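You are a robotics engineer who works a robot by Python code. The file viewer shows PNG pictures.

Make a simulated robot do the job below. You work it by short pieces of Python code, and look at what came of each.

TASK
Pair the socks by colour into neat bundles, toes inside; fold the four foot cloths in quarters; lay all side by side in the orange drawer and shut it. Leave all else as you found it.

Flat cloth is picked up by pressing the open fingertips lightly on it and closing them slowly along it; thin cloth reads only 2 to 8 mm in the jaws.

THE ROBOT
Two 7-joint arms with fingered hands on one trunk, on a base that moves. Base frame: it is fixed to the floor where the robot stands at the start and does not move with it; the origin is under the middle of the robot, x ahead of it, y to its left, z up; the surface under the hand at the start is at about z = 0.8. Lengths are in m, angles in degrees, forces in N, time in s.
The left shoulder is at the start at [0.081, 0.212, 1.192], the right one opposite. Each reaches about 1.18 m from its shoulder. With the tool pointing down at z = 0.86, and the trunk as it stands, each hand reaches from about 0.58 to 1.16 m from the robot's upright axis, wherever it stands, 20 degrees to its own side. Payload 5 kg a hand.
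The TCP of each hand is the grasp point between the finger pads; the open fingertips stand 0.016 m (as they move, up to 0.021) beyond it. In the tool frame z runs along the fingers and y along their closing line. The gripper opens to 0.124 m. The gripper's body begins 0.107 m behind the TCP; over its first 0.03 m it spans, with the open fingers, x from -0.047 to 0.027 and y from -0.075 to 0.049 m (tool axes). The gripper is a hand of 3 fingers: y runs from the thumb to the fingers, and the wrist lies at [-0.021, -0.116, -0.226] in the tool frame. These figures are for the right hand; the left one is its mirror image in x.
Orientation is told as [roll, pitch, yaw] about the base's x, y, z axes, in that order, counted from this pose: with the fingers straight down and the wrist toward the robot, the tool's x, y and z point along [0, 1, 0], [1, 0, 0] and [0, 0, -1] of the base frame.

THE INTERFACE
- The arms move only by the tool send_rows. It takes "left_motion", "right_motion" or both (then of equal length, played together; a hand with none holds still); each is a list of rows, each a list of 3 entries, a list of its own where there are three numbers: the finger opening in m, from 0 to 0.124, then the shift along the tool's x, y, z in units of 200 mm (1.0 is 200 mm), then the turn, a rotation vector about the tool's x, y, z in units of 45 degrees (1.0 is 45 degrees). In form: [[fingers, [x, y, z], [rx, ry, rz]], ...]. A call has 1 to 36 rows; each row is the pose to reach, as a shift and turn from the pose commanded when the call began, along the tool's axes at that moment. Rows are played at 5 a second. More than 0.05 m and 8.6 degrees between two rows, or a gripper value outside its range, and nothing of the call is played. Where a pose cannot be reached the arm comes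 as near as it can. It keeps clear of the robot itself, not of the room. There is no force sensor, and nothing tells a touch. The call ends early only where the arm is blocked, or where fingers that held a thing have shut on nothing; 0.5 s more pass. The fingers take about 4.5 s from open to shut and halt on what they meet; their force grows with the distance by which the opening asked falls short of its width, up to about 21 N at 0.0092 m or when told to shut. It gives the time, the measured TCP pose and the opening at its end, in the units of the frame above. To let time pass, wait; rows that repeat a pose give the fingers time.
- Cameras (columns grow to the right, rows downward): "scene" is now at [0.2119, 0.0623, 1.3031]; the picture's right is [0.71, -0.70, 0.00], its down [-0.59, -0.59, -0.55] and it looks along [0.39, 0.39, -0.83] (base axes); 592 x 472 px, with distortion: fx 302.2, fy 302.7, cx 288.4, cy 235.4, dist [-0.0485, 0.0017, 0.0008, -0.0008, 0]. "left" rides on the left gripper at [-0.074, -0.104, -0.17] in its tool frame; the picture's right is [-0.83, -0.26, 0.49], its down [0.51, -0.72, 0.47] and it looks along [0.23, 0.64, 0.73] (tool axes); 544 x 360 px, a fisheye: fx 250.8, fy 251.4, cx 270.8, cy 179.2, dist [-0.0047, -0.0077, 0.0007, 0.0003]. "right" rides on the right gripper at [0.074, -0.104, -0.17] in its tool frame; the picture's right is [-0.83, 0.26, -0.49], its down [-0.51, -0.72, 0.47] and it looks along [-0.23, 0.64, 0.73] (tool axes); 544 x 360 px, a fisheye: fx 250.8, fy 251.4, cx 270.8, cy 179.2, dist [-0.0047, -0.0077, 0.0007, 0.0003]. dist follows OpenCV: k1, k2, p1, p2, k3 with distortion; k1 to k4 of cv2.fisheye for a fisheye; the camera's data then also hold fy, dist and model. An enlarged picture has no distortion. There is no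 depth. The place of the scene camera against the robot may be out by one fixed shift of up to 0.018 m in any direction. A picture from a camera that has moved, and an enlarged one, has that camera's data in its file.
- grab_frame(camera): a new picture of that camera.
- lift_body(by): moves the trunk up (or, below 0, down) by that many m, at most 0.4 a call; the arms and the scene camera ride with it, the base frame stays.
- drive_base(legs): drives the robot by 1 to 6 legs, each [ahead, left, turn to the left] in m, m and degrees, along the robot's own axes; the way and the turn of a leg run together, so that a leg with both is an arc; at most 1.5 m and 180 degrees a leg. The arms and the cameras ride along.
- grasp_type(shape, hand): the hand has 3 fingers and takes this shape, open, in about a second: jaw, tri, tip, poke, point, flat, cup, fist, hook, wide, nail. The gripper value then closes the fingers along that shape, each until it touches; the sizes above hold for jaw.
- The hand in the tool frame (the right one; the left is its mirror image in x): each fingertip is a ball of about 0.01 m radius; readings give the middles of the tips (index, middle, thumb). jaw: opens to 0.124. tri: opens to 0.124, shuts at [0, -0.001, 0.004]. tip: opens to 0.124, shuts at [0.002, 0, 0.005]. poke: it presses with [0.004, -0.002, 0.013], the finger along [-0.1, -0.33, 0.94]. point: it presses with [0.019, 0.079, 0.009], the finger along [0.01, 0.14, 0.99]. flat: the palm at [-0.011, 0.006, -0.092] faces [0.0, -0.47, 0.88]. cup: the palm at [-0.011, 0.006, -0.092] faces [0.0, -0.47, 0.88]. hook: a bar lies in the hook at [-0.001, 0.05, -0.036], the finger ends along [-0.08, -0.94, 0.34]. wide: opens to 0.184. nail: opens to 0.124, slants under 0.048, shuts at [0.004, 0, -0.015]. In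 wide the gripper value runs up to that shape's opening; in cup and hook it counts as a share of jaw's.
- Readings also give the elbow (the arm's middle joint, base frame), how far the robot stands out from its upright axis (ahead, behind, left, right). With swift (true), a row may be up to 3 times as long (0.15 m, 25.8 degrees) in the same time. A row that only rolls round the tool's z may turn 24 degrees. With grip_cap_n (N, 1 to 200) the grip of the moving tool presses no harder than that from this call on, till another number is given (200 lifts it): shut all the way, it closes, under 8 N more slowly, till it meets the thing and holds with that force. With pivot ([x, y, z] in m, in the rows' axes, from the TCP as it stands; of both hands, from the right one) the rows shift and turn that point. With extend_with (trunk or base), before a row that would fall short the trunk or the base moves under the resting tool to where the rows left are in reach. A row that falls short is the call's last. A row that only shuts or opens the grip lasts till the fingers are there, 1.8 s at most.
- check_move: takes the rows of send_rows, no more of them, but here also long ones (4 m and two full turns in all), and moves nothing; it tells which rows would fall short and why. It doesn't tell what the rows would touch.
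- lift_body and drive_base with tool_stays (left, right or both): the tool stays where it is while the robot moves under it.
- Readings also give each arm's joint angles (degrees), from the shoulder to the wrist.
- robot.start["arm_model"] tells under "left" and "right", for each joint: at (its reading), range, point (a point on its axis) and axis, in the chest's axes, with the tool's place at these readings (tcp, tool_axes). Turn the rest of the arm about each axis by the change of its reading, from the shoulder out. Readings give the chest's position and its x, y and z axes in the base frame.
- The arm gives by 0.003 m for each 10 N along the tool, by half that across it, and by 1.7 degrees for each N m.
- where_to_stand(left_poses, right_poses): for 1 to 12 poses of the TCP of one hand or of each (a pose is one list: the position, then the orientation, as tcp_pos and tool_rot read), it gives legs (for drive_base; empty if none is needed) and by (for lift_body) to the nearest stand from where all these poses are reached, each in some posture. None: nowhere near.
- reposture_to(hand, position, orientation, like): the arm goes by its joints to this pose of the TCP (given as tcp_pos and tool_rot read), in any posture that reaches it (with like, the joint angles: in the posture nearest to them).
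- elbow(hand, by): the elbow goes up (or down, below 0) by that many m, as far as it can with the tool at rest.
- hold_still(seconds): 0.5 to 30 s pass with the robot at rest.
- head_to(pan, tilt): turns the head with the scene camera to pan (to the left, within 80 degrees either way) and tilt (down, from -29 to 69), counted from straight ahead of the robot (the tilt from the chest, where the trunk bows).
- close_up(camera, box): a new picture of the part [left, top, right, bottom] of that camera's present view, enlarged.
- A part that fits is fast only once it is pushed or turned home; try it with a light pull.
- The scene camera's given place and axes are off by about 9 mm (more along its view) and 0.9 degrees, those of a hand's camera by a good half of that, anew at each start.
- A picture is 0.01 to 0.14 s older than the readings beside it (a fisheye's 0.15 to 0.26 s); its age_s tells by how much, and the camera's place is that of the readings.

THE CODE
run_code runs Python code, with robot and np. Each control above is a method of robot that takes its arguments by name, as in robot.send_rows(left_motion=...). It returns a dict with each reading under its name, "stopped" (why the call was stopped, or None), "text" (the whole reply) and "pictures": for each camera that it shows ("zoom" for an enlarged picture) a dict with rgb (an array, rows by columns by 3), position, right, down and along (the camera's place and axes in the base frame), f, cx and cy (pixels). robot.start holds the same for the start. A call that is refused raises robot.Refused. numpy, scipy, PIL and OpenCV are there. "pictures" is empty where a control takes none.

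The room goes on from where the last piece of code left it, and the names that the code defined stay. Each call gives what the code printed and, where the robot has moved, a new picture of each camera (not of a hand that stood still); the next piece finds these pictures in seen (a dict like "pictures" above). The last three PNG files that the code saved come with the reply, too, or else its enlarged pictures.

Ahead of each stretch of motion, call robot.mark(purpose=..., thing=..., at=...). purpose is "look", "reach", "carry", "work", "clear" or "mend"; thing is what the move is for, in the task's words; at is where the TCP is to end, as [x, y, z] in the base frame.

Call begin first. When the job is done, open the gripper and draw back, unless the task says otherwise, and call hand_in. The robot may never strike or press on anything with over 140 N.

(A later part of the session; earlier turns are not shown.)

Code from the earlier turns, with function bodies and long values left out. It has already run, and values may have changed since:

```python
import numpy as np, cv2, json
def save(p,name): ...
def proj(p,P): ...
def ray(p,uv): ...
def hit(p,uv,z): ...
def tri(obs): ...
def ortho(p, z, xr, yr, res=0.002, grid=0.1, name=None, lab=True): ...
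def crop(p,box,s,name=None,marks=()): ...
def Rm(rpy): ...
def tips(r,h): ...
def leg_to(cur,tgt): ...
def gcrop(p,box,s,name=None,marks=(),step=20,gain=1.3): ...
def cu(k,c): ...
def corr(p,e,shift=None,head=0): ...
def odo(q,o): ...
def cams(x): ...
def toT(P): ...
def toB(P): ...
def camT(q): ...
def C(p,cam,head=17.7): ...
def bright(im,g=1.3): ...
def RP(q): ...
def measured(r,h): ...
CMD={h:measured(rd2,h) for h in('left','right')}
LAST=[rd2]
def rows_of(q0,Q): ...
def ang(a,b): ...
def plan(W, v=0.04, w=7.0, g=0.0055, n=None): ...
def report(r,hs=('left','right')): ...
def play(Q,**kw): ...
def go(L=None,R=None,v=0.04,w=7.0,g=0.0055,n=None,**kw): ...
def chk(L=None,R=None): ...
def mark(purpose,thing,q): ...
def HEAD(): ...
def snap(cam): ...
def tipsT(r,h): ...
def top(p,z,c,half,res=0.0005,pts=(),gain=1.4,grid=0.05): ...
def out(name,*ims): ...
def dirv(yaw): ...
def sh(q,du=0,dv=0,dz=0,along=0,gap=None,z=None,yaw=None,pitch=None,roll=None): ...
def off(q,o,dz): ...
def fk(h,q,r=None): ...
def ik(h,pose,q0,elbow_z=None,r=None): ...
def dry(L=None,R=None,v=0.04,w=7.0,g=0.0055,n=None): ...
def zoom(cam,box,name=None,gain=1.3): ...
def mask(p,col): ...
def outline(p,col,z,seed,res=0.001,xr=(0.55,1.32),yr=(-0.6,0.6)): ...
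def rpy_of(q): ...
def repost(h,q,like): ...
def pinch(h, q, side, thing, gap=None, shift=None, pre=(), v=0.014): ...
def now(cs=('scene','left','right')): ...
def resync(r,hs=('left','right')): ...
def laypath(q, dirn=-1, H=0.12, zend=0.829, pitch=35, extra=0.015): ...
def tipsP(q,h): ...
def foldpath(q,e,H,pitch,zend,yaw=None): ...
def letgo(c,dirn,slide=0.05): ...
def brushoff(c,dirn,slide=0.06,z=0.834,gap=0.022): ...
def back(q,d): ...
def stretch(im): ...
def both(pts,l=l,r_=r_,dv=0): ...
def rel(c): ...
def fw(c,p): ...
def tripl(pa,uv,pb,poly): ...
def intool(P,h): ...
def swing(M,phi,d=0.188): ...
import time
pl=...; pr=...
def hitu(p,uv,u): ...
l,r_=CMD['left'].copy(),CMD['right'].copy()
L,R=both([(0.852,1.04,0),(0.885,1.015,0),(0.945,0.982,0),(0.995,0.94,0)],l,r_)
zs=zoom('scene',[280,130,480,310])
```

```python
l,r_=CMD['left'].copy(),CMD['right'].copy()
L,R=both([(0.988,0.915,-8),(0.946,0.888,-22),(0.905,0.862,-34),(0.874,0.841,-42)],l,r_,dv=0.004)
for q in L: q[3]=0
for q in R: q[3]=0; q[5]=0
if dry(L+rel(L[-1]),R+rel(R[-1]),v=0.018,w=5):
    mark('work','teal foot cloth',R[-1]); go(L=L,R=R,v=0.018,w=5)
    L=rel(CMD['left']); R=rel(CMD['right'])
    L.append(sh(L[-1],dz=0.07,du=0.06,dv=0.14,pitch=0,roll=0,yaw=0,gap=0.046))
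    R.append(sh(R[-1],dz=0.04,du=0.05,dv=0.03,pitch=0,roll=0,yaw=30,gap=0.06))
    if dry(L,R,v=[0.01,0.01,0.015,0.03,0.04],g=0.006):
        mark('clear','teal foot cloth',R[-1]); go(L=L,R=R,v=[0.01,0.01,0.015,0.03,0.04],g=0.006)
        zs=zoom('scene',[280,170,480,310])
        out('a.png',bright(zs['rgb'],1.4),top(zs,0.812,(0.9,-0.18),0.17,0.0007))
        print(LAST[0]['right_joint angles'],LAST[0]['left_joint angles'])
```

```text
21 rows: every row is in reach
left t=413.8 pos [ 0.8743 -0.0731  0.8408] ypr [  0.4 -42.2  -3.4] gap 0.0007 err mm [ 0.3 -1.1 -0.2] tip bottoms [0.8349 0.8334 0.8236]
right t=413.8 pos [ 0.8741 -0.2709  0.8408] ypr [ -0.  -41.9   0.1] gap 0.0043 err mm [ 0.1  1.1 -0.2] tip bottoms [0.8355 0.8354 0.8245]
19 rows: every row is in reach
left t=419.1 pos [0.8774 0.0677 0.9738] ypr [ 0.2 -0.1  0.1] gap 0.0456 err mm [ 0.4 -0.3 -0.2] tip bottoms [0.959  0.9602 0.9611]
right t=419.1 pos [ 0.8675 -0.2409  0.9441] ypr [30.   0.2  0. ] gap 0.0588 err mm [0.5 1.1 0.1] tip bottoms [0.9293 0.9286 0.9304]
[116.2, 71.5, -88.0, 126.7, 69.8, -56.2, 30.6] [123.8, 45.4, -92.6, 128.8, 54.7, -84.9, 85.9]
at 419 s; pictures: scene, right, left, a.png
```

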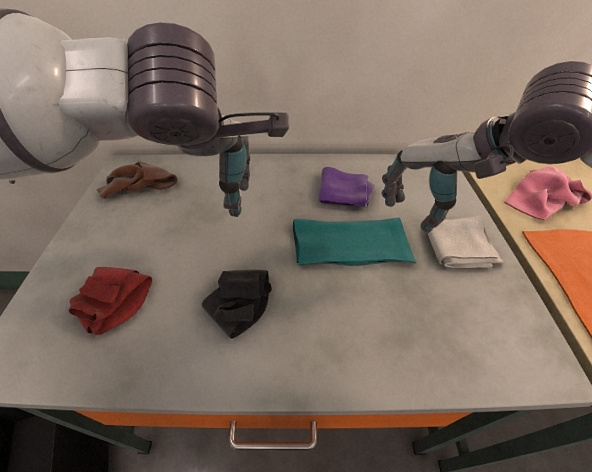

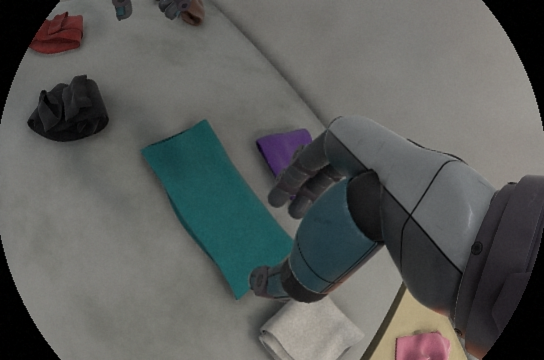

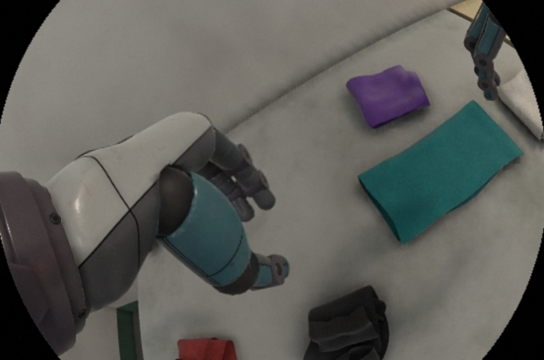

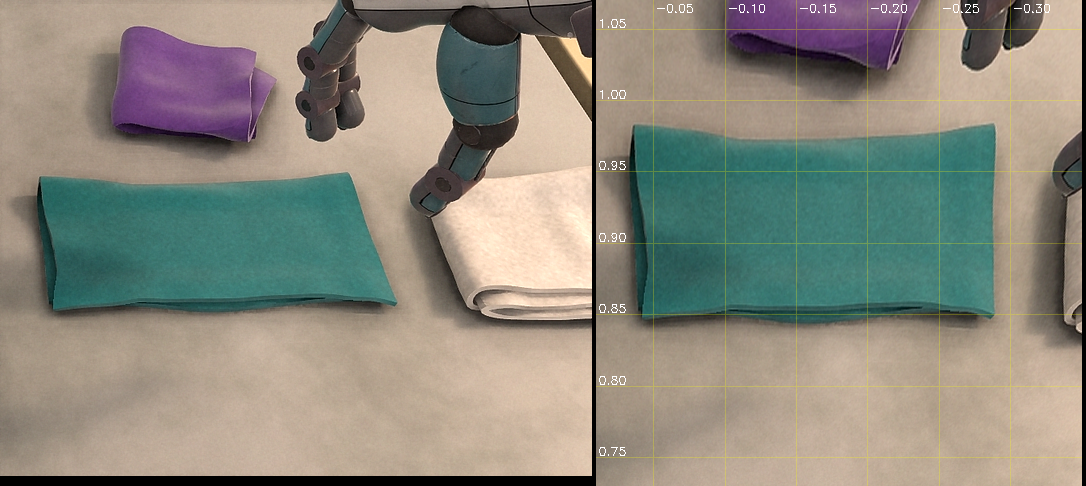

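```python
q=np.array([0.910,-0.071,0.8208,90,3.5,0,0.073])
R=[sh(q,du=-0.01,dv=-0.06,z=0.905,yaw=68,pitch=0,gap=0.068),sh(q,z=0.856)]
L=[sh(CMD['left'],du=0.08,dv=0.14,dz=0.0),np.array([1.03,0.40,0.96,0,0,0,0.046])]
c=sh(q,dv=-0.029,gap=0)
test=[q,c,sh(c,dv=0.035,z=0.86),sh(c,dv=-0.01,z=0.888,pitch=-18),sh(c,dv=-0.07,z=0.85,pitch=-36),sh(c,dv=-0.16,z=0.845,pitch=-12)]
if dry(L+[L[-1]]*6,R+test,g=0.02):
    mark('reach','teal foot cloth',q); go(L=L,R=R,v=0.04)
    zr=snap('right'); zs=zoom('scene',[270,170,450,300]); P=[(*p[:3],0.01) for p in tipsP(q,'right')]
    out('a.png',top(zs,0.81,(0.91,-0.15),(0.1,0.15),0.00055,gain=1.4,pts=P),top(zr,0.81,(0.91,-0.15),(0.1,0.15),0.00055,gain=1.6,pts=P))
```

```text
41 rows: every row is in reach
left t=421.8 pos [1.031  0.3996 0.96  ] ypr [ 0.   0.1 -0. ] gap 0.0456 err mm [ 1.  -0.4 -0. ] tip bottoms [0.9451 0.9462 0.9475]
right t=421.8 pos [ 0.91   -0.0701  0.8561] ypr [90.   3.5 -0.1] gap 0.0722 err mm [-0.   0.9  0.1] tip bottoms [0.8385 0.8387 0.845 ]
at 422 s; pictures: scene, right, left, a.png
```

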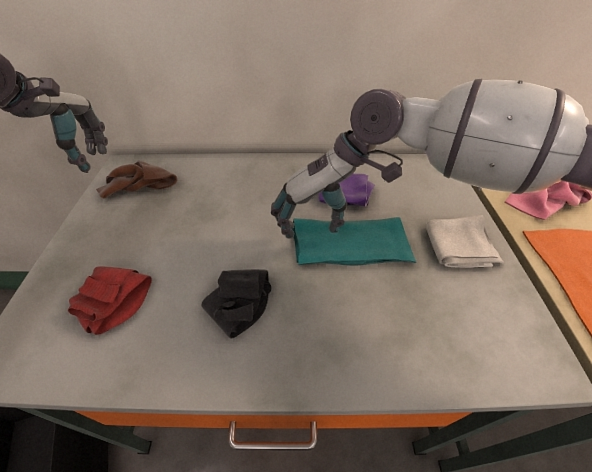

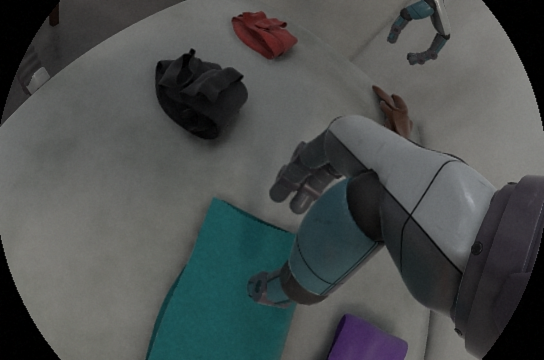

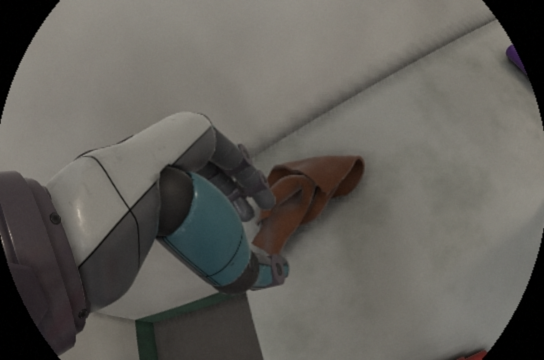

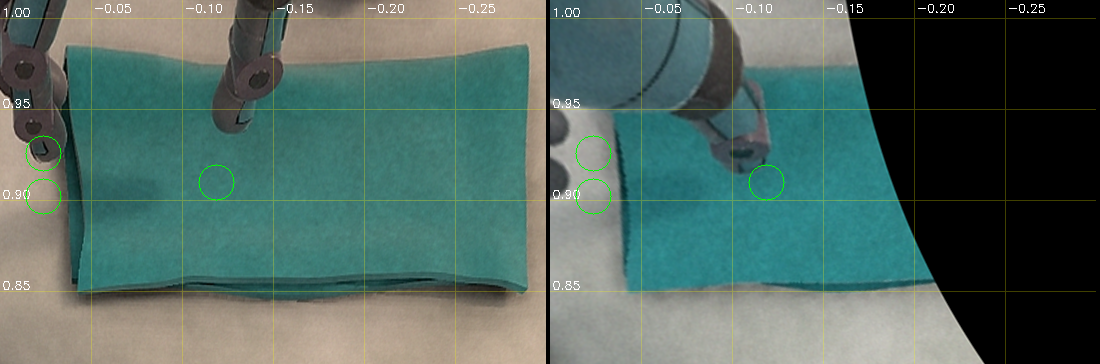

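```python
def sweep_pinch(h,q,thing,pre=()):
    q=np.array(q,float); q1=sh(q,along=-(q[6]-0.015)/2,gap=0.012,dz=-0.002); q2=sh(q1,gap=0); mark('reach',thing,q2)
    Q1=plan({h:list(pre)+[q]},v=0.012)[h]; keep=CMD[h].copy(); CMD[h]=q.copy()
    Q2=plan({h:[q1,q2,q2]},n=[12,2,2])[h]; CMD[h]=keep
    return play({h:np.vstack([Q1,Q2])},grip_cap_n=200)
q=np.array([0.910,-0.071,0.8203,90,3.0,0,0.072])
r=sweep_pinch('right',q,'teal foot cloth')
if r['right_finger_gap']>0.011:
    c=CMD['right'].copy(); W=[sh(c,dv=0.018,z=0.84,pitch=0),sh(c,dv=0.034,z=0.872,pitch=-5)]
    mark('work','teal foot cloth',sh(c,dv=-0.06,z=0.85)); go(R=W,v=0.014)
zr=zoom('right',[170,130,400,355]); zs=zoom('scene',[270,170,450,300])
out('a.png',bright(zs['rgb'],1.5),bright(zr['rgb'],1.6)); out('b.png',top(zs,0.81,(0.91,-0.15),(0.1,0.15),0.00055,gain=1.4))
```

```text
right t=426.2 pos [ 0.9101 -0.0976  0.8205] ypr [89.9  3.1 -0. ] gap 0.0132 err mm [0.1 1.9 2.2] tip bottoms [0.8055 0.8059 0.8103]
right t=428.4 pos [ 0.9105 -0.0655  0.8716] ypr [89.9 -5.2 -0. ] gap 0.0077 err mm [ 0.5 -0.  -0.4] tip bottoms [0.8583 0.8588 0.8586]
at 428 s; pictures: scene, right, a.png, b.png
```

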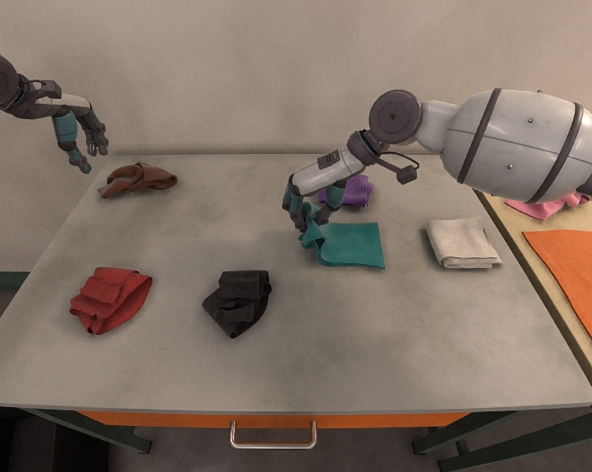

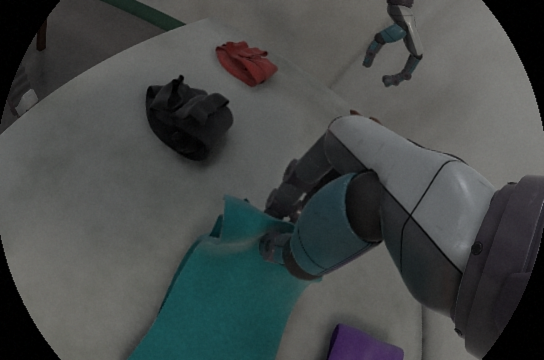

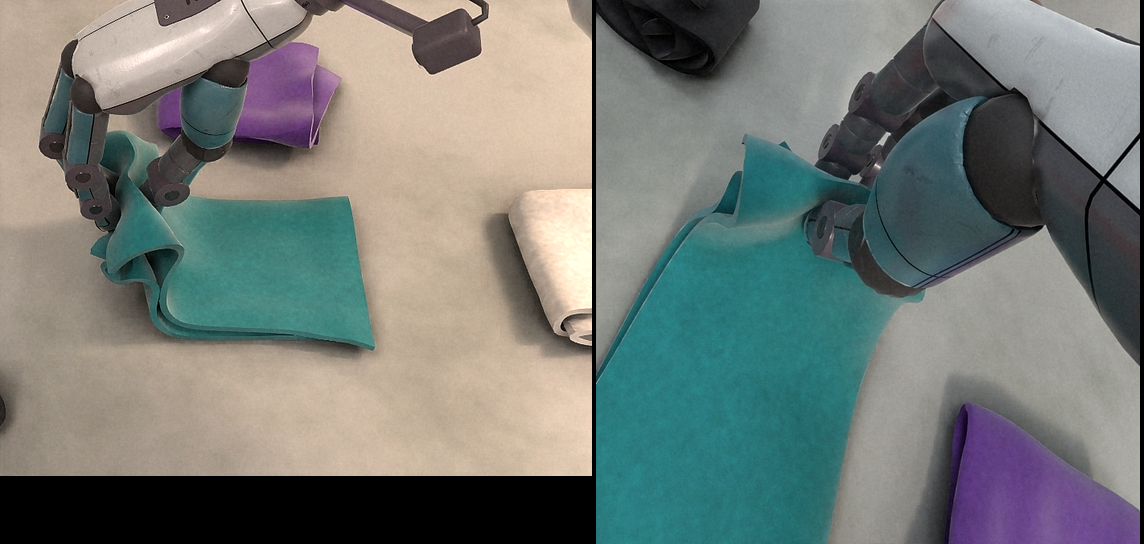

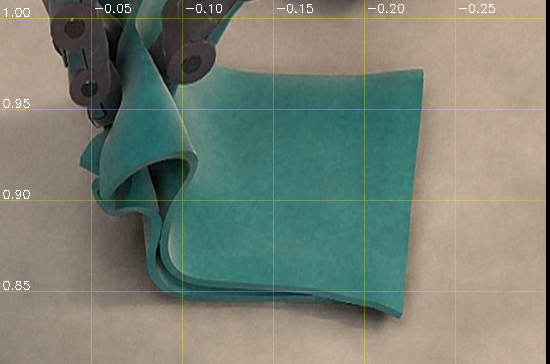

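```python
c=CMD['right'].copy(); e=np.array([0.910,-0.155,0.850,86,-38,0,0])
W=[sh(c,dv=-0.03,z=0.884,pitch=-18,yaw=88),sh(e,dv=0.025,z=0.872,pitch=-32),e]
mark('work','teal foot cloth',e); go(R=W,v=0.015,w=5)
zr=zoom('right',[130,120,400,355]); zs=zoom('scene',[280,180,440,300])
out('a.png',bright(zs['rgb'],1.5),bright(zr['rgb'],1.6)); out('b.png',top(zs,0.815,(0.91,-0.15),(0.1,0.15),0.00055,gain=1.4))
```

```text
right t=430.5 pos [ 0.9097 -0.1557  0.85  ] ypr [ 85.9 -37.9   0. ] gap 0.0072 err mm [-0.3 -0.7  0. ] tip bottoms [0.8444 0.8438 0.8331]
at 431 s; pictures: scene, right, a.png, b.png
```

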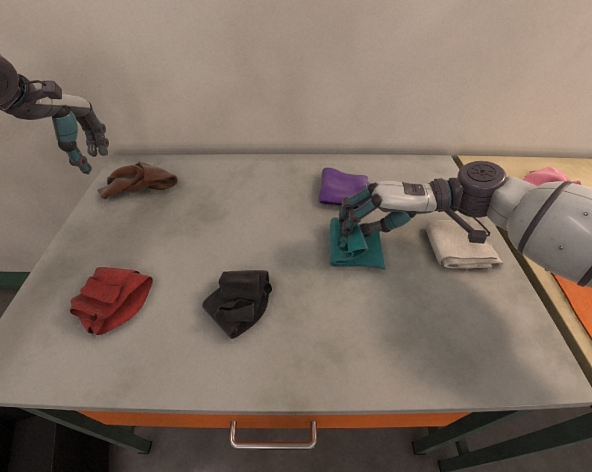

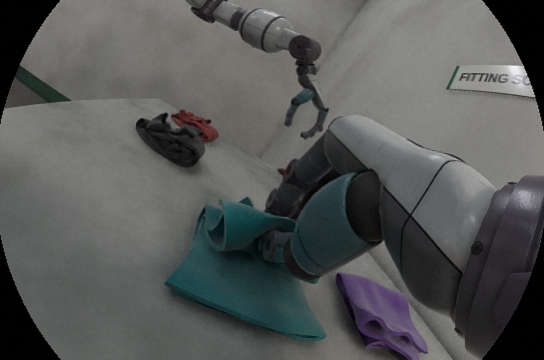

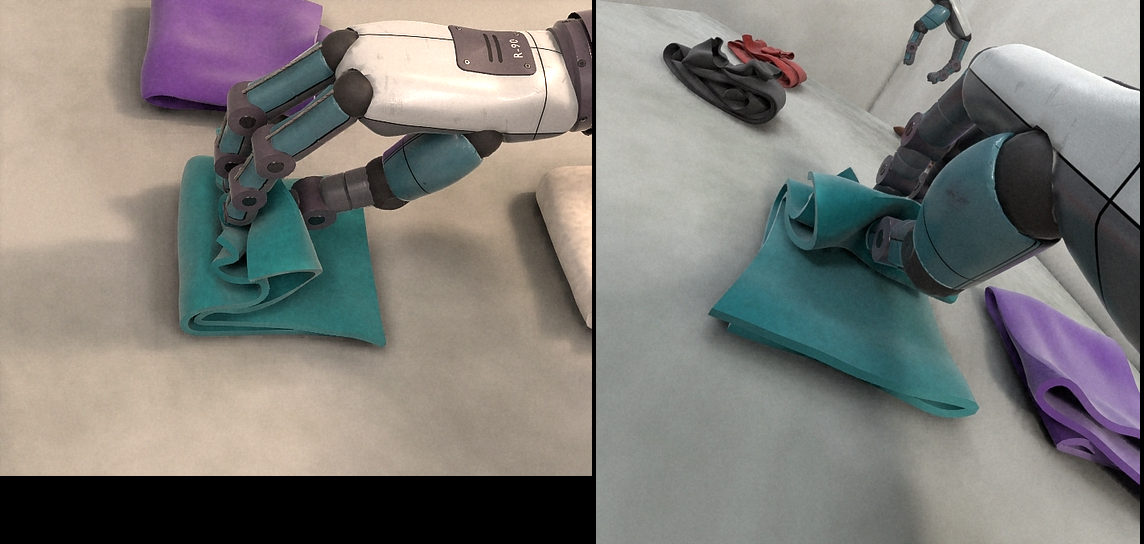

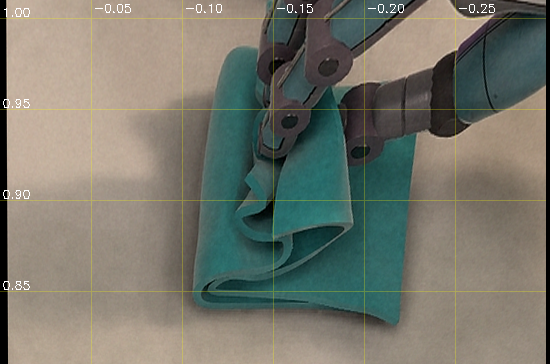

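```python
c=CMD['right'].copy()
a=sh(c,along=-0.003,gap=0.018,z=0.846,pitch=-33); b=sh(c,along=-0.018,gap=0.032,z=0.842,pitch=-22); d=sh(b,along=-0.075,z=0.839,pitch=-10); e=sh(d,along=-0.003,dz=0.07,pitch=-4)
if dry(R=[a,b,d,e],v=[0.01,0.01,0.012,0.03],g=0.007):
    mark('clear','teal foot cloth',e); go(R=[a,b,d,e],v=[0.01,0.01,0.012,0.03],g=0.007)
    time.sleep(1.0)
    zr=zoom('right',[130,60,400,300]); zs=zoom('scene',[280,180,440,300])
    out('a.png',bright(zs['rgb'],1.5),bright(zr['rgb'],1.6)); out('b.png',top(zs,0.818,(0.91,-0.17),(0.1,0.15),0.00055,gain=1.4))
```

```text
14 rows: every row is in reach
right t=433.9 pos [ 0.9027 -0.2509  0.9087] ypr [86.  -4.1  0.1] gap 0.0307 err mm [-0.6 -0.2 -0.3] tip bottoms [0.8952 0.8958 0.8929]
at 434 s; pictures: scene, right, a.png, b.png
```

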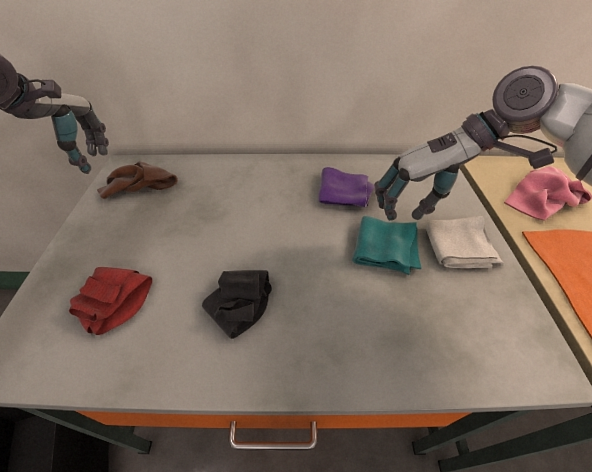

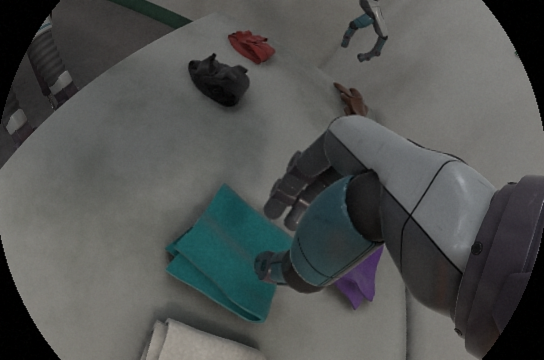

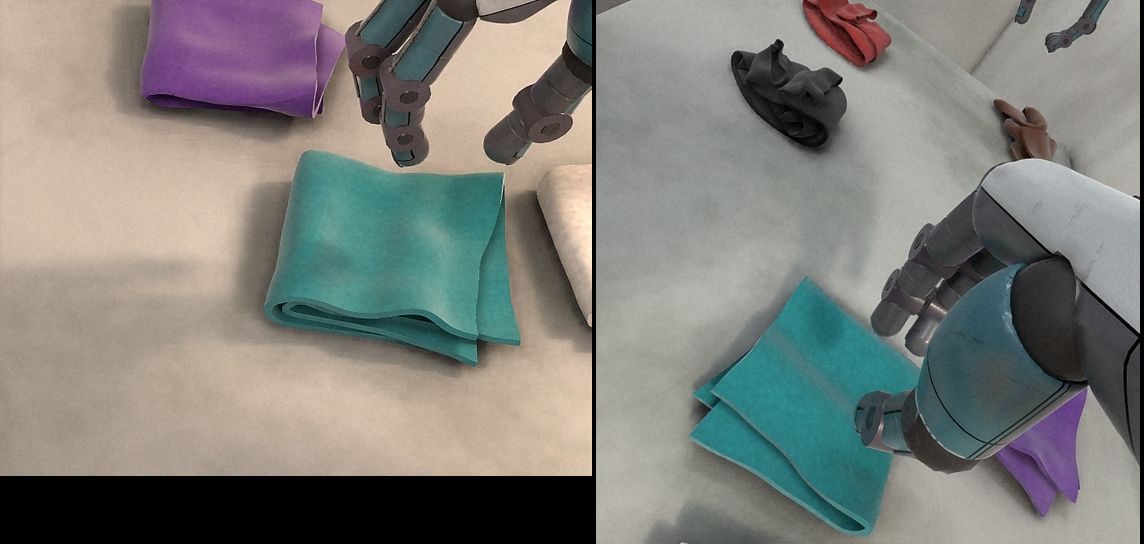

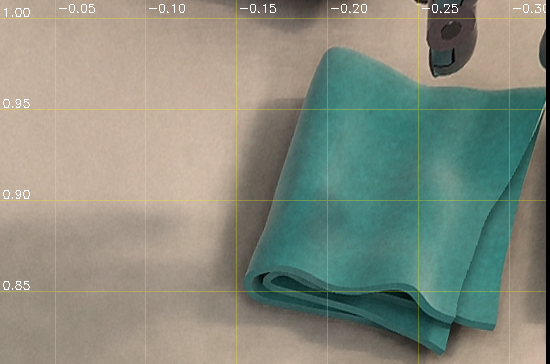

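```python
zs=zoom('scene',[88,140,190,215]); zl=zoom('left',[230,130,380,280])
out('a.png',stretch(zs['rgb']),bright(zl['rgb'],2.0)); out('b.png',top(zs,0.81,(1.16,0.40),(0.11,0.14),0.0005,gain=1.7),top(zl,0.81,(1.16,0.40),(0.11,0.14),0.0005,gain=2.0))
```

```text
at 434 s; pictures: a.png, b.png
```

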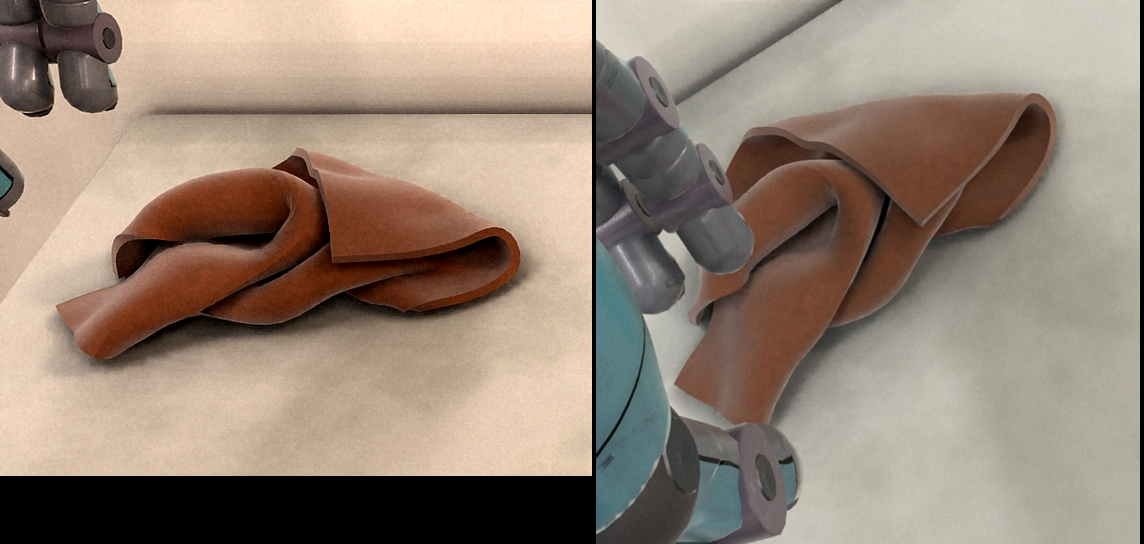

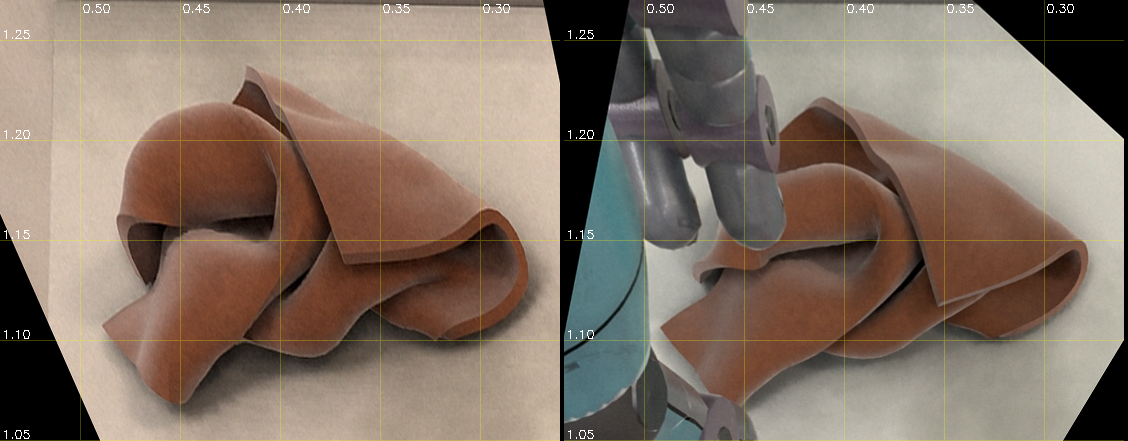

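```python
print('corner',tri([(zs,(333,260)),(zl,(326,223))]))
e1=[(326,223),(368,181),(400,140),(425,100)]; e2=[(326,223),(290,187),(262,163),(230,150),(185,131)]
for uv in ((380,257),(430,250),(470,236)): print('e1',tripl(zs,uv,zl,e1))
for uv in ((330,230),(326,200),(316,175)): print('e2',tripl(zs,uv,zl,e2))
print('fold end',tri([(zs,(412,310)),(zl,(405,218))]))
print('left corner',tri([(zs,(56,306)),(zl,(79,383))]))
print('crease',tri([(zs,(292,200)),(zl,(240,197))]))
print('under',tri([(zs,(203,315)),(zl,(235,327))]))
```

```text
corner (array([1.1042, 0.3488, 0.8359]), [array([-2.7,  2.3]), array([ 1. , -3.8])])
e1 (array([1.1119, 0.3292, 0.8328]), 0.2)
e1 (array([1.124 , 0.3109, 0.8274]), 0.2)
e1 (array([1.1338, 0.2942, 0.8281]), 0.0)
e2 (array([1.13  , 0.3572, 0.8352]), 0.2)
e2 (array([1.1635, 0.372 , 0.8285]), 0.0)
e2 (array([1.2019, 0.3932, 0.8168]), 0.1)
fold end (array([1.1041, 0.3211, 0.8068]), [array([-1.2,  1.2]), array([ 0.4, -1.8])])
left corner (array([1.1074, 0.4907, 0.8091]), [array([-2.9,  0.7]), array([ 1.6, -2.2])])
crease (array([1.1298, 0.373 , 0.8493]), [array([-7. ,  5.8]), array([ 2.5, -9.3])])
under (array([1.0883, 0.4075, 0.8193]), [array([ 2.4, -1.3]), array([-1.1,  2.5])])
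at 434 s; pictures: none, as the robot has not moved
```

```python
th=np.array([1.067,0.429]); fi=np.array([1.110,0.475]); d=fi-th; yaw=np.degrees(np.arctan2(d[1],d[0])); m=(th+fi)/2
q=np.array([m[0],m[1],0.8192,yaw,-3,0,np.linalg.norm(d)-0.021]); print(q,tipsP(q,'left'))
L=[sh(q,du=-0.015,dv=-0.012,z=0.905,yaw=32,pitch=0),sh(q,z=0.862)]
R=[sh(CMD['right'],dz=0.05,dv=0.04,yaw=55,roll=12,pitch=0),np.array([0.92,-0.14,0.99,20,0,35,0.04])]
if dry(L+[q],R+[R[-1]]):
    mark('reach','brown foot cloth',q); go(L=L,R=R,v=0.03)
    zl=zoom('left',[170,130,380,340]); P=[(*p[:3],0.01) for p in tipsP(q,'left')]
    out('a.png',bright(zl['rgb'],2.0),top(zl,0.81,(1.11,0.44),0.09,0.0004,gain=2.0,pts=P))
```

```text
[ 1.0885  0.452   0.8192 46.9306 -3.      0.      0.042 ] [array([1.1163, 0.47  , 0.8169, 0.009 ]), array([1.0988, 0.4864, 0.8169, 0.009 ]), array([1.0668, 0.4288, 0.8135, 0.009 ])]
14 rows: every row is in reach
left t=436.6 pos [1.0888 0.4512 0.8603] ypr [47.  -2.6  0.1] gap 0.0432 err mm [ 0.3 -0.8 -1.7] tip bottoms [0.8469 0.8481 0.8462]
right t=436.6 pos [ 0.9198 -0.1398  0.9904] ypr [20.1  0.1 35.2] gap 0.0382 err mm [-0.2  0.2  0.4] tip bottoms [0.9811 0.967  0.9761]
at 437 s; pictures: scene, right, left, a.png
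```

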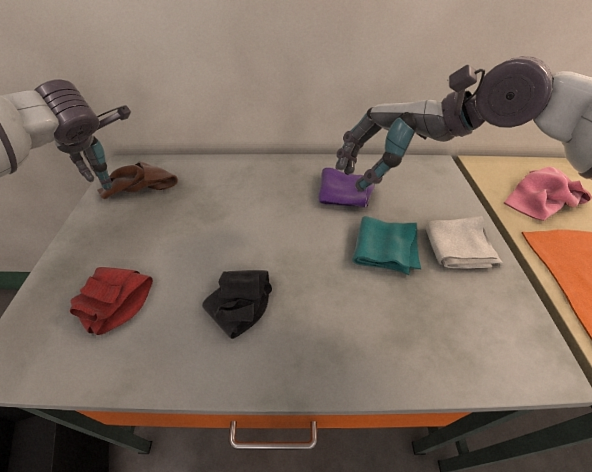

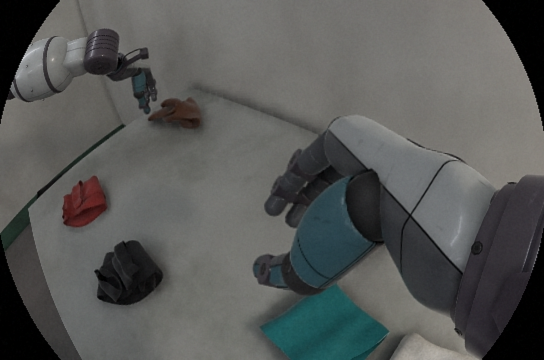

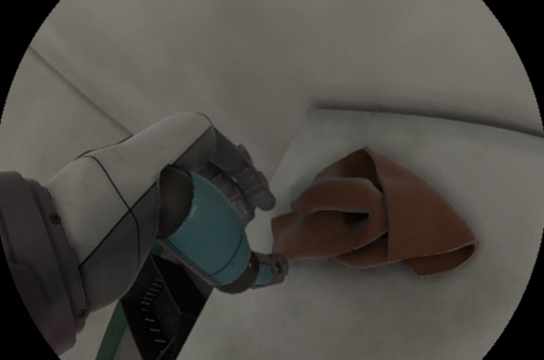

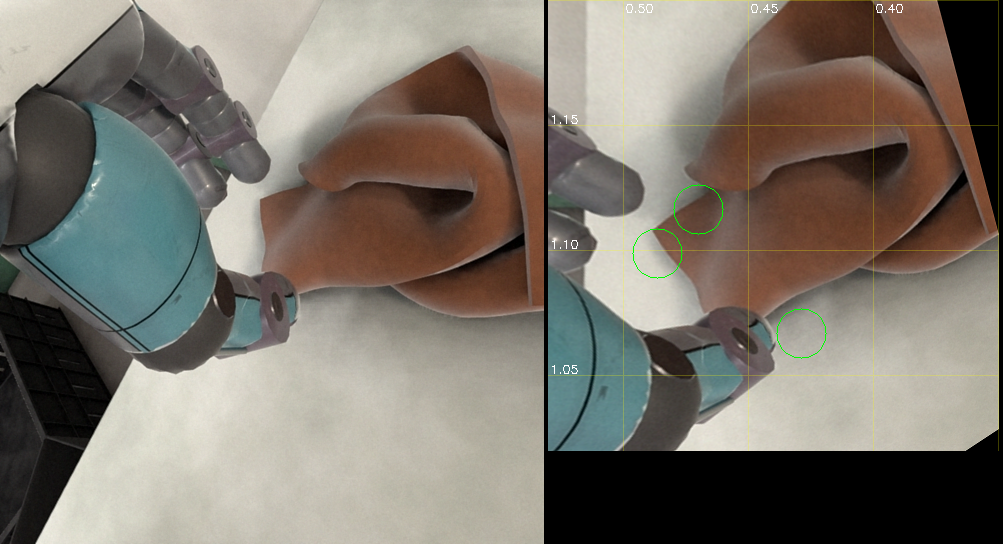

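```python
q=sh(q,du=-0.002,dv=-0.004); q1=sh(q,along=0.008,gap=0,z=0.8182)
mark('reach','brown foot cloth',q1)
Q1=plan({'left':[q]},v=0.012)['left']; keep=CMD['left'].copy(); CMD['left']=q.copy()
Q2=plan({'left':[q1,q1]},n=[9,2])['left']; CMD['left']=keep
r=play({'left':np.vstack([Q1,Q2])},grip_cap_n=200)
if r['left_finger_gap']>0.004:
    c=CMD['left'].copy(); W=[sh(c,z=0.88,du=-0.005,dv=-0.015,pitch=0),sh(c,z=0.95,du=-0.02,dv=-0.06,pitch=0)]
    mark('carry','brown foot cloth',[0.95,0.15,1.17]); go(L=W,v=0.025)
zl=zoom('left',[200,130,440,350]); zs=zoom('scene',[70,90,220,230])
out('a.png',bright(zs['rgb'],1.6),bright(zl['rgb'],2.0))
```

```text
left t=440.0 pos [1.0931 0.4524 0.8188] ypr [46.9 -2.9 -0.1] gap 0.0096 err mm [ 1.1 -1.5  0.6] tip bottoms [0.8053 0.8066 0.8057]
left t=441.7 pos [1.0723 0.3928 0.9497] ypr [46.9  0.   0. ] gap 0.0094 err mm [ 0.3 -1.1 -0.3] tip bottoms [0.9356 0.9369 0.9372]
at 442 s; pictures: scene, left, a.png
```

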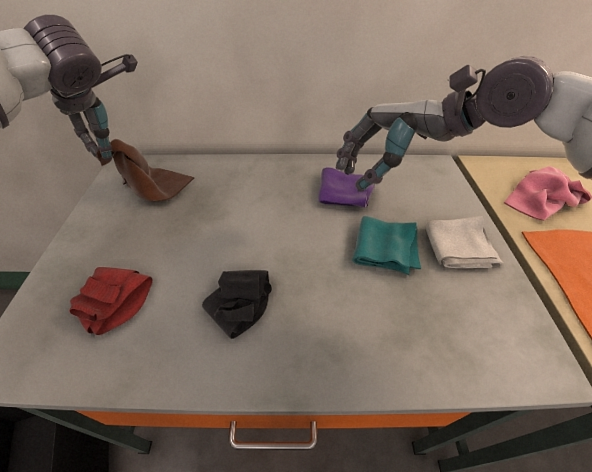

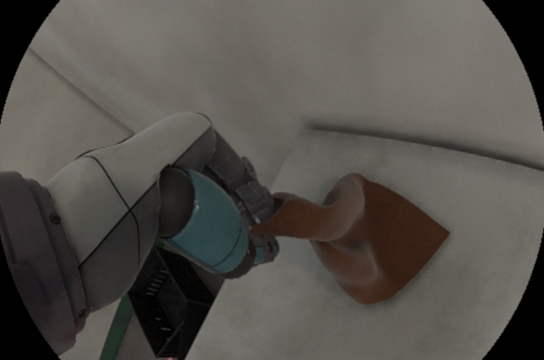

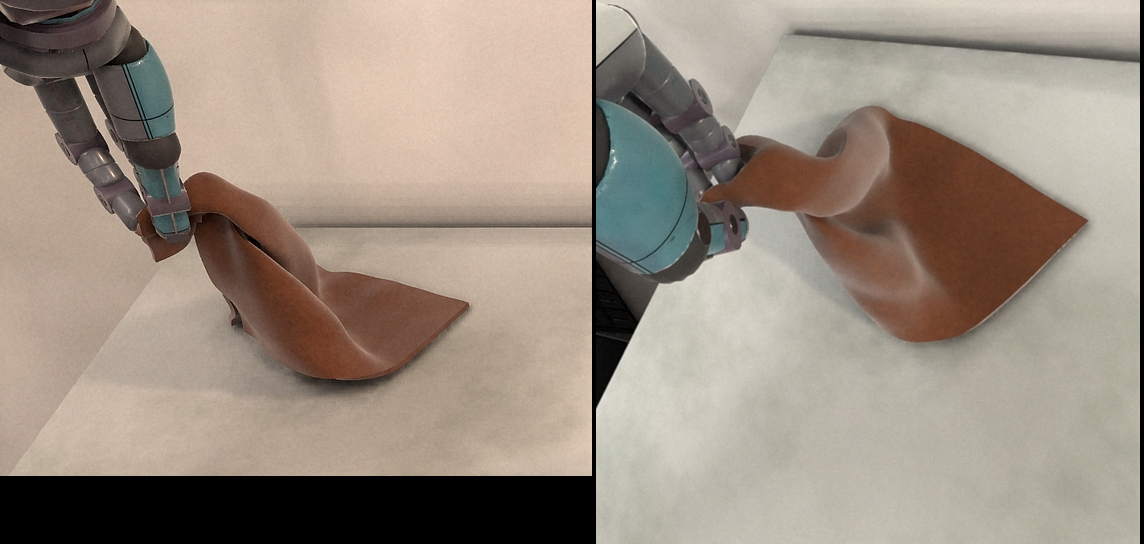

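```python
c=CMD['left'].copy()
W=[np.array([1.04,0.31,1.10,55,0,0,0]),np.array([0.98,0.19,1.17,70,0,0,0]),np.array([0.96,0.14,1.175,75,0,0,0])]
if dry(L=W,v=[0.035,0.03,0.014]):
    go(L=W,v=[0.035,0.03,0.014]); time.sleep(2)
    zs=zoom('scene',[110,20,330,240]); zl=zoom('left',[200,140,420,350]); pr=snap('right')
    out('a.png',bright(zs['rgb'],1.6),bright(zl['rgb'],1.9))
```

```text
14 rows: every row is in reach
left t=445.8 pos [0.9609 0.1395 1.174 ] ypr [74.7 -0.1 -0. ] gap 0.0086 err mm [ 0.9 -0.5 -1. ] tip bottoms [1.1604 1.1605 1.162 ]
at 449 s; pictures: scene, left, a.png
```

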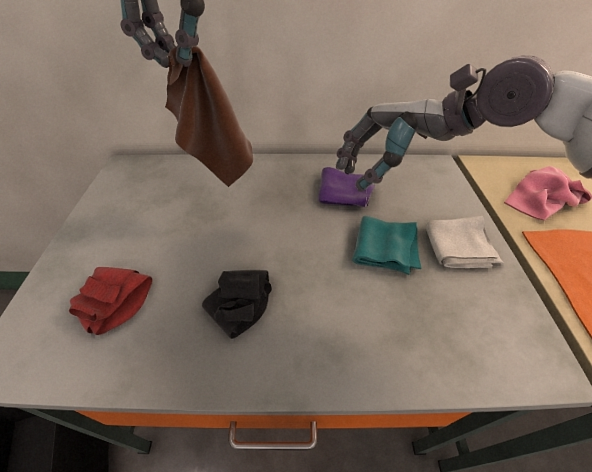

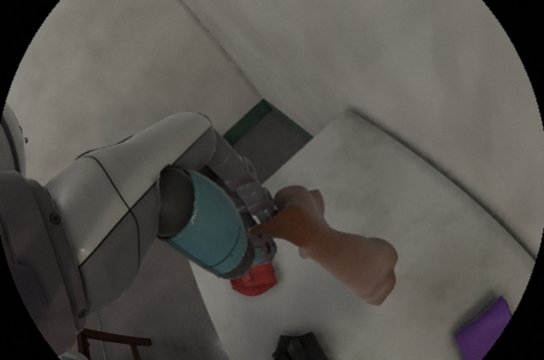

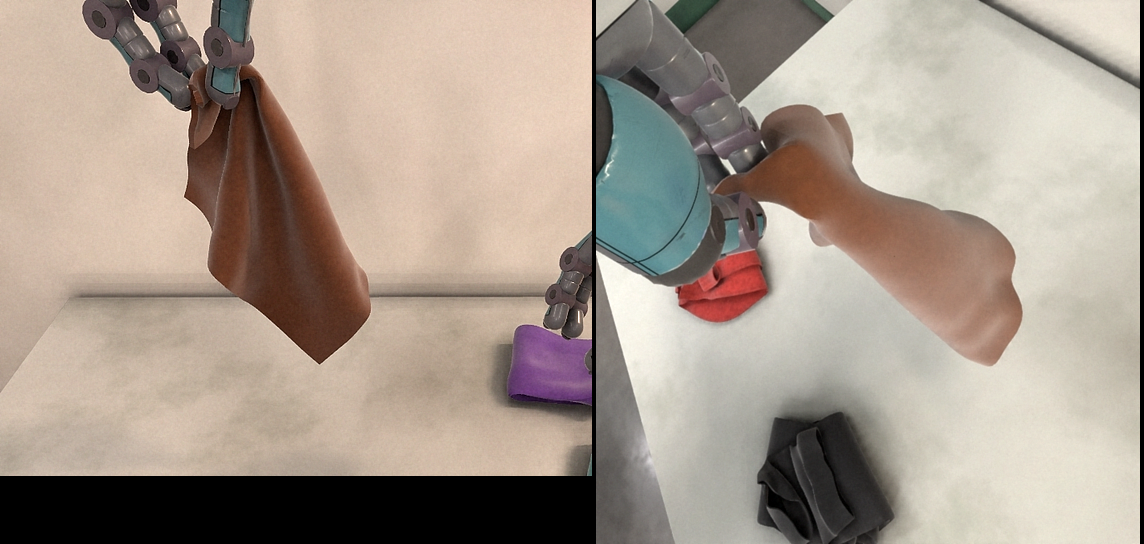

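```python
pr=snap('right'); zr=zoom('right',[30,40,250,260]); zs=zoom('scene',[130,30,300,200]); zl=zoom('left',[250,160,420,330])
out('a.png',bright(zs['rgb'],1.8),bright(zl['rgb'],1.9),bright(zr['rgb'],2.0))
```

```text
at 449 s; pictures: a.png
```

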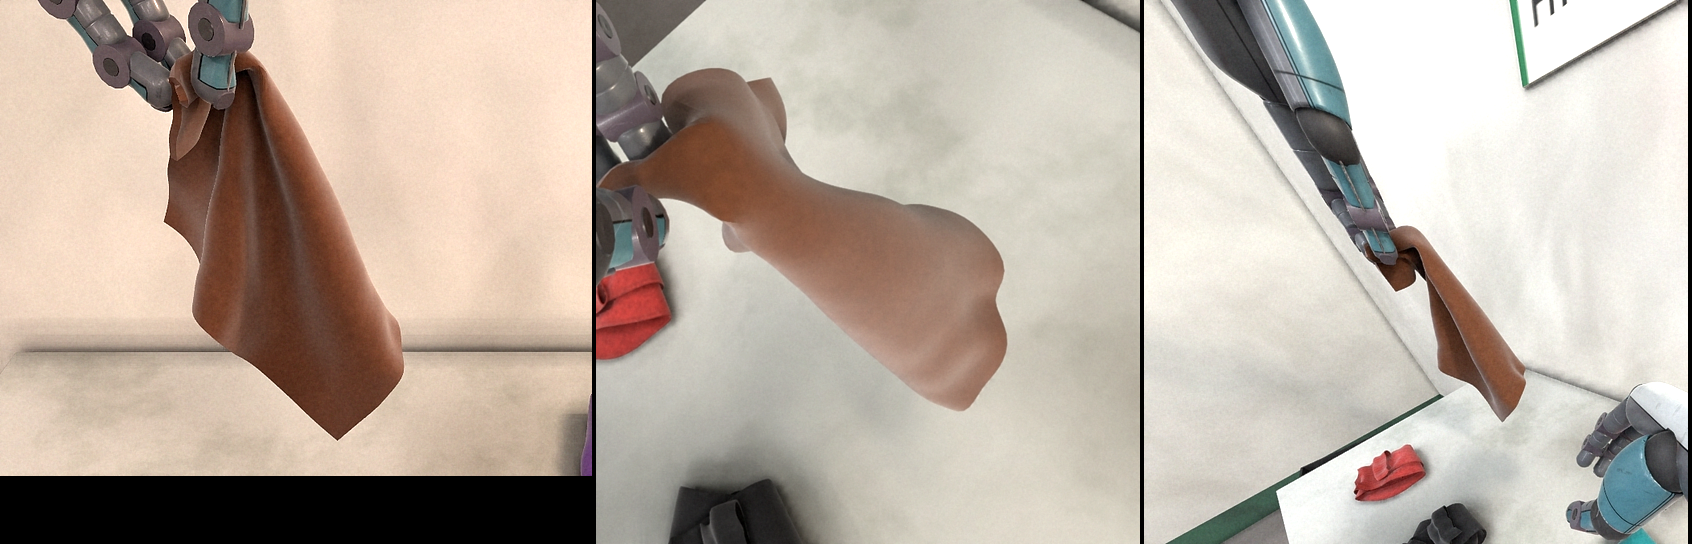

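```python
gp=CMD['left'][:3]
for nm,obs in (('low',[(zs,(338,440)),(zr,(360,421))]),('left',[(zs,(165,220)),(zl,(175,78))]),('leftr',[(zs,(165,220)),(zr,(254,291))]),('rightbulge',[(zs,(404,365)),(zr,(382,380))]),('leftbulge',[(zs,(194,312)),(zr,(297,370))])):
    P,res=tri(obs); print(nm,P,res,np.linalg.norm(P-gp).round(3))
zr2=zoom('right',[110,120,200,215]); zs2=zoom('scene',[150,35,220,105]); out('a.png',bright(zs2['rgb'],2),bright(zr2['rgb'],2.0))
```

```text
low [0.978  0.1036 0.9156] [array([-0.9, -1.9]), array([0.1, 0.8])] 0.263
left [1.0231 0.202  1.0673] [array([1.3, 0.6]), array([-1.2, -1.1])] 0.139
leftr [0.9509 0.171  1.1168] [array([ -4.1, -29. ]), array([ 2.7, 13.9])] 0.067
rightbulge [1.0142 0.0526 0.9808] [array([ -6.3, -26.6]), array([-0.1, 12. ])] 0.22
leftbulge [0.953  0.1737 1.0304] [array([ 4.7, 12.3]), array([-1.2, -5.1])] 0.149
at 449 s; pictures: a.png
```

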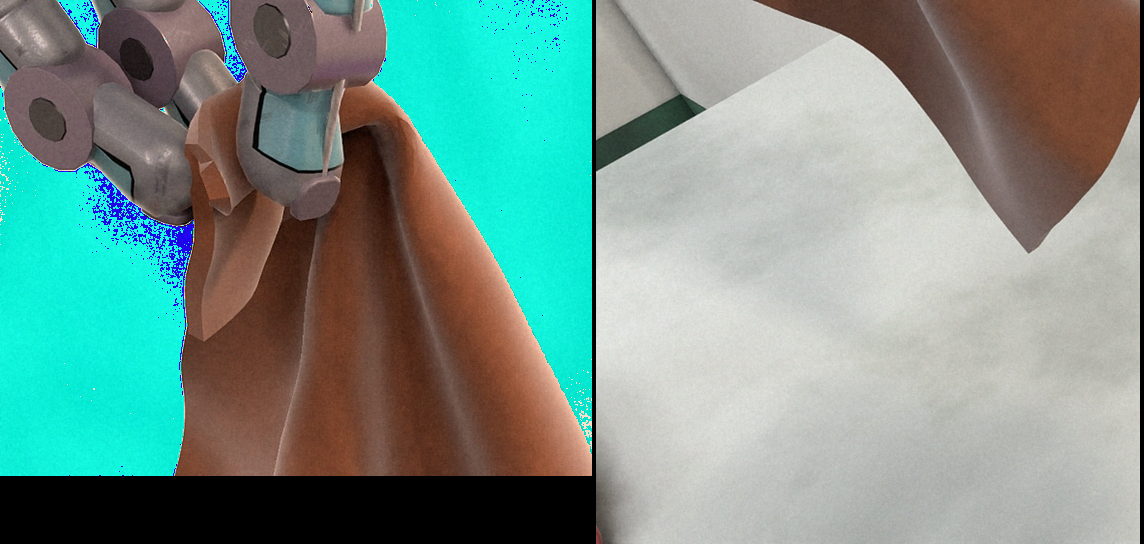

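```python
c=CMD['left'].copy()
L=[sh(c,yaw=65),sh(c,yaw=-35,du=-0.02,dv=-0.01,dz=-0.01),sh(c,yaw=-45,du=-0.02,dv=-0.01,dz=-0.01)]
r0=CMD['right'].copy(); r1=np.array([0.95,-0.08,1.05,10,0,58,0.04]); R=[r0+(r1-r0)*0.1,r0+(r1-r0)*0.9,r1]
if dry(L,R,n=[3,14,4]):
    mark('reach','brown foot cloth',r1); go(L=L,R=R,n=[3,14,4]); time.sleep(2)
    zs=zoom('scene',[140,30,320,220]); zl=zoom('left',[230,130,420,320]); pr=snap('right')
    out('a.png',bright(zs['rgb'],1.7),bright(zl['rgb'],1.9))
```

```text
23 rows: every row is in reach
left t=453.6 pos [0.9412 0.1299 1.1641] ypr [-45.    0.   -0.1] gap 0.0082 err mm [ 1.2 -0.1 -0.9] tip bottoms [1.1493 1.1511 1.1522]
right t=453.6 pos [ 0.9499 -0.08    1.0497] ypr [10.   0.  58.1] gap 0.0382 err mm [-0.1  0.  -0.3] tip bottoms [1.0443 1.0233 1.0363]
at 454 s; pictures: scene, right, left, a.png
```

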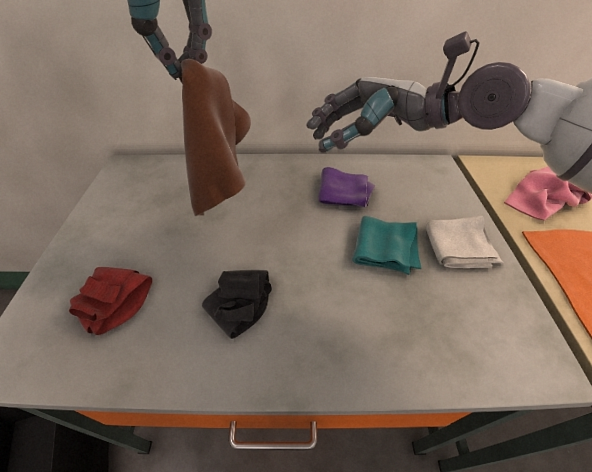

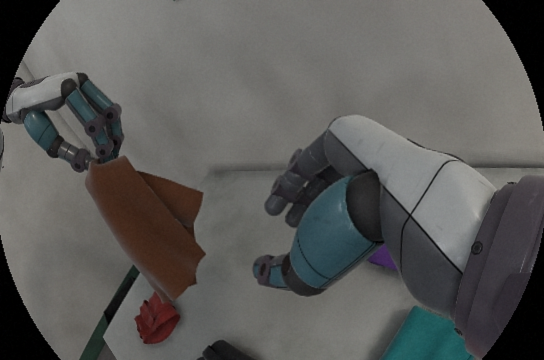

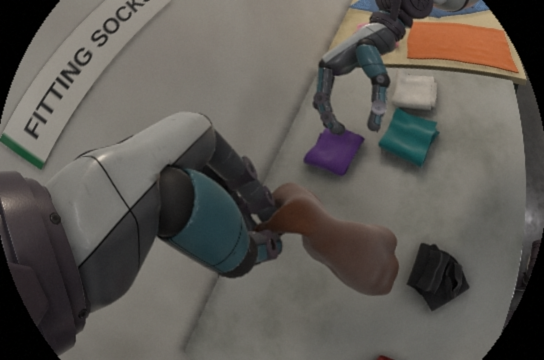

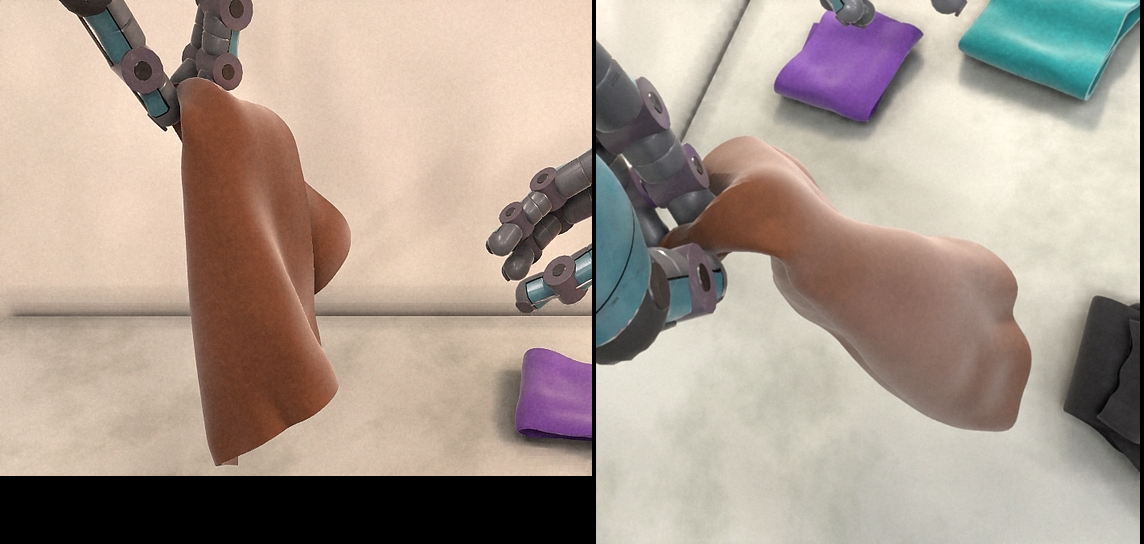

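```python
zr=zoom('right',[70,140,240,310]); zs=zoom('scene',[170,130,270,225]); zr2=zoom('right',[140,220,230,310])
out('a.png',bright(zs['rgb'],1.8),bright(zr['rgb'],2.1),bright(zr2['rgb'],2.1))
```

```text
at 454 s; pictures: a.png
```

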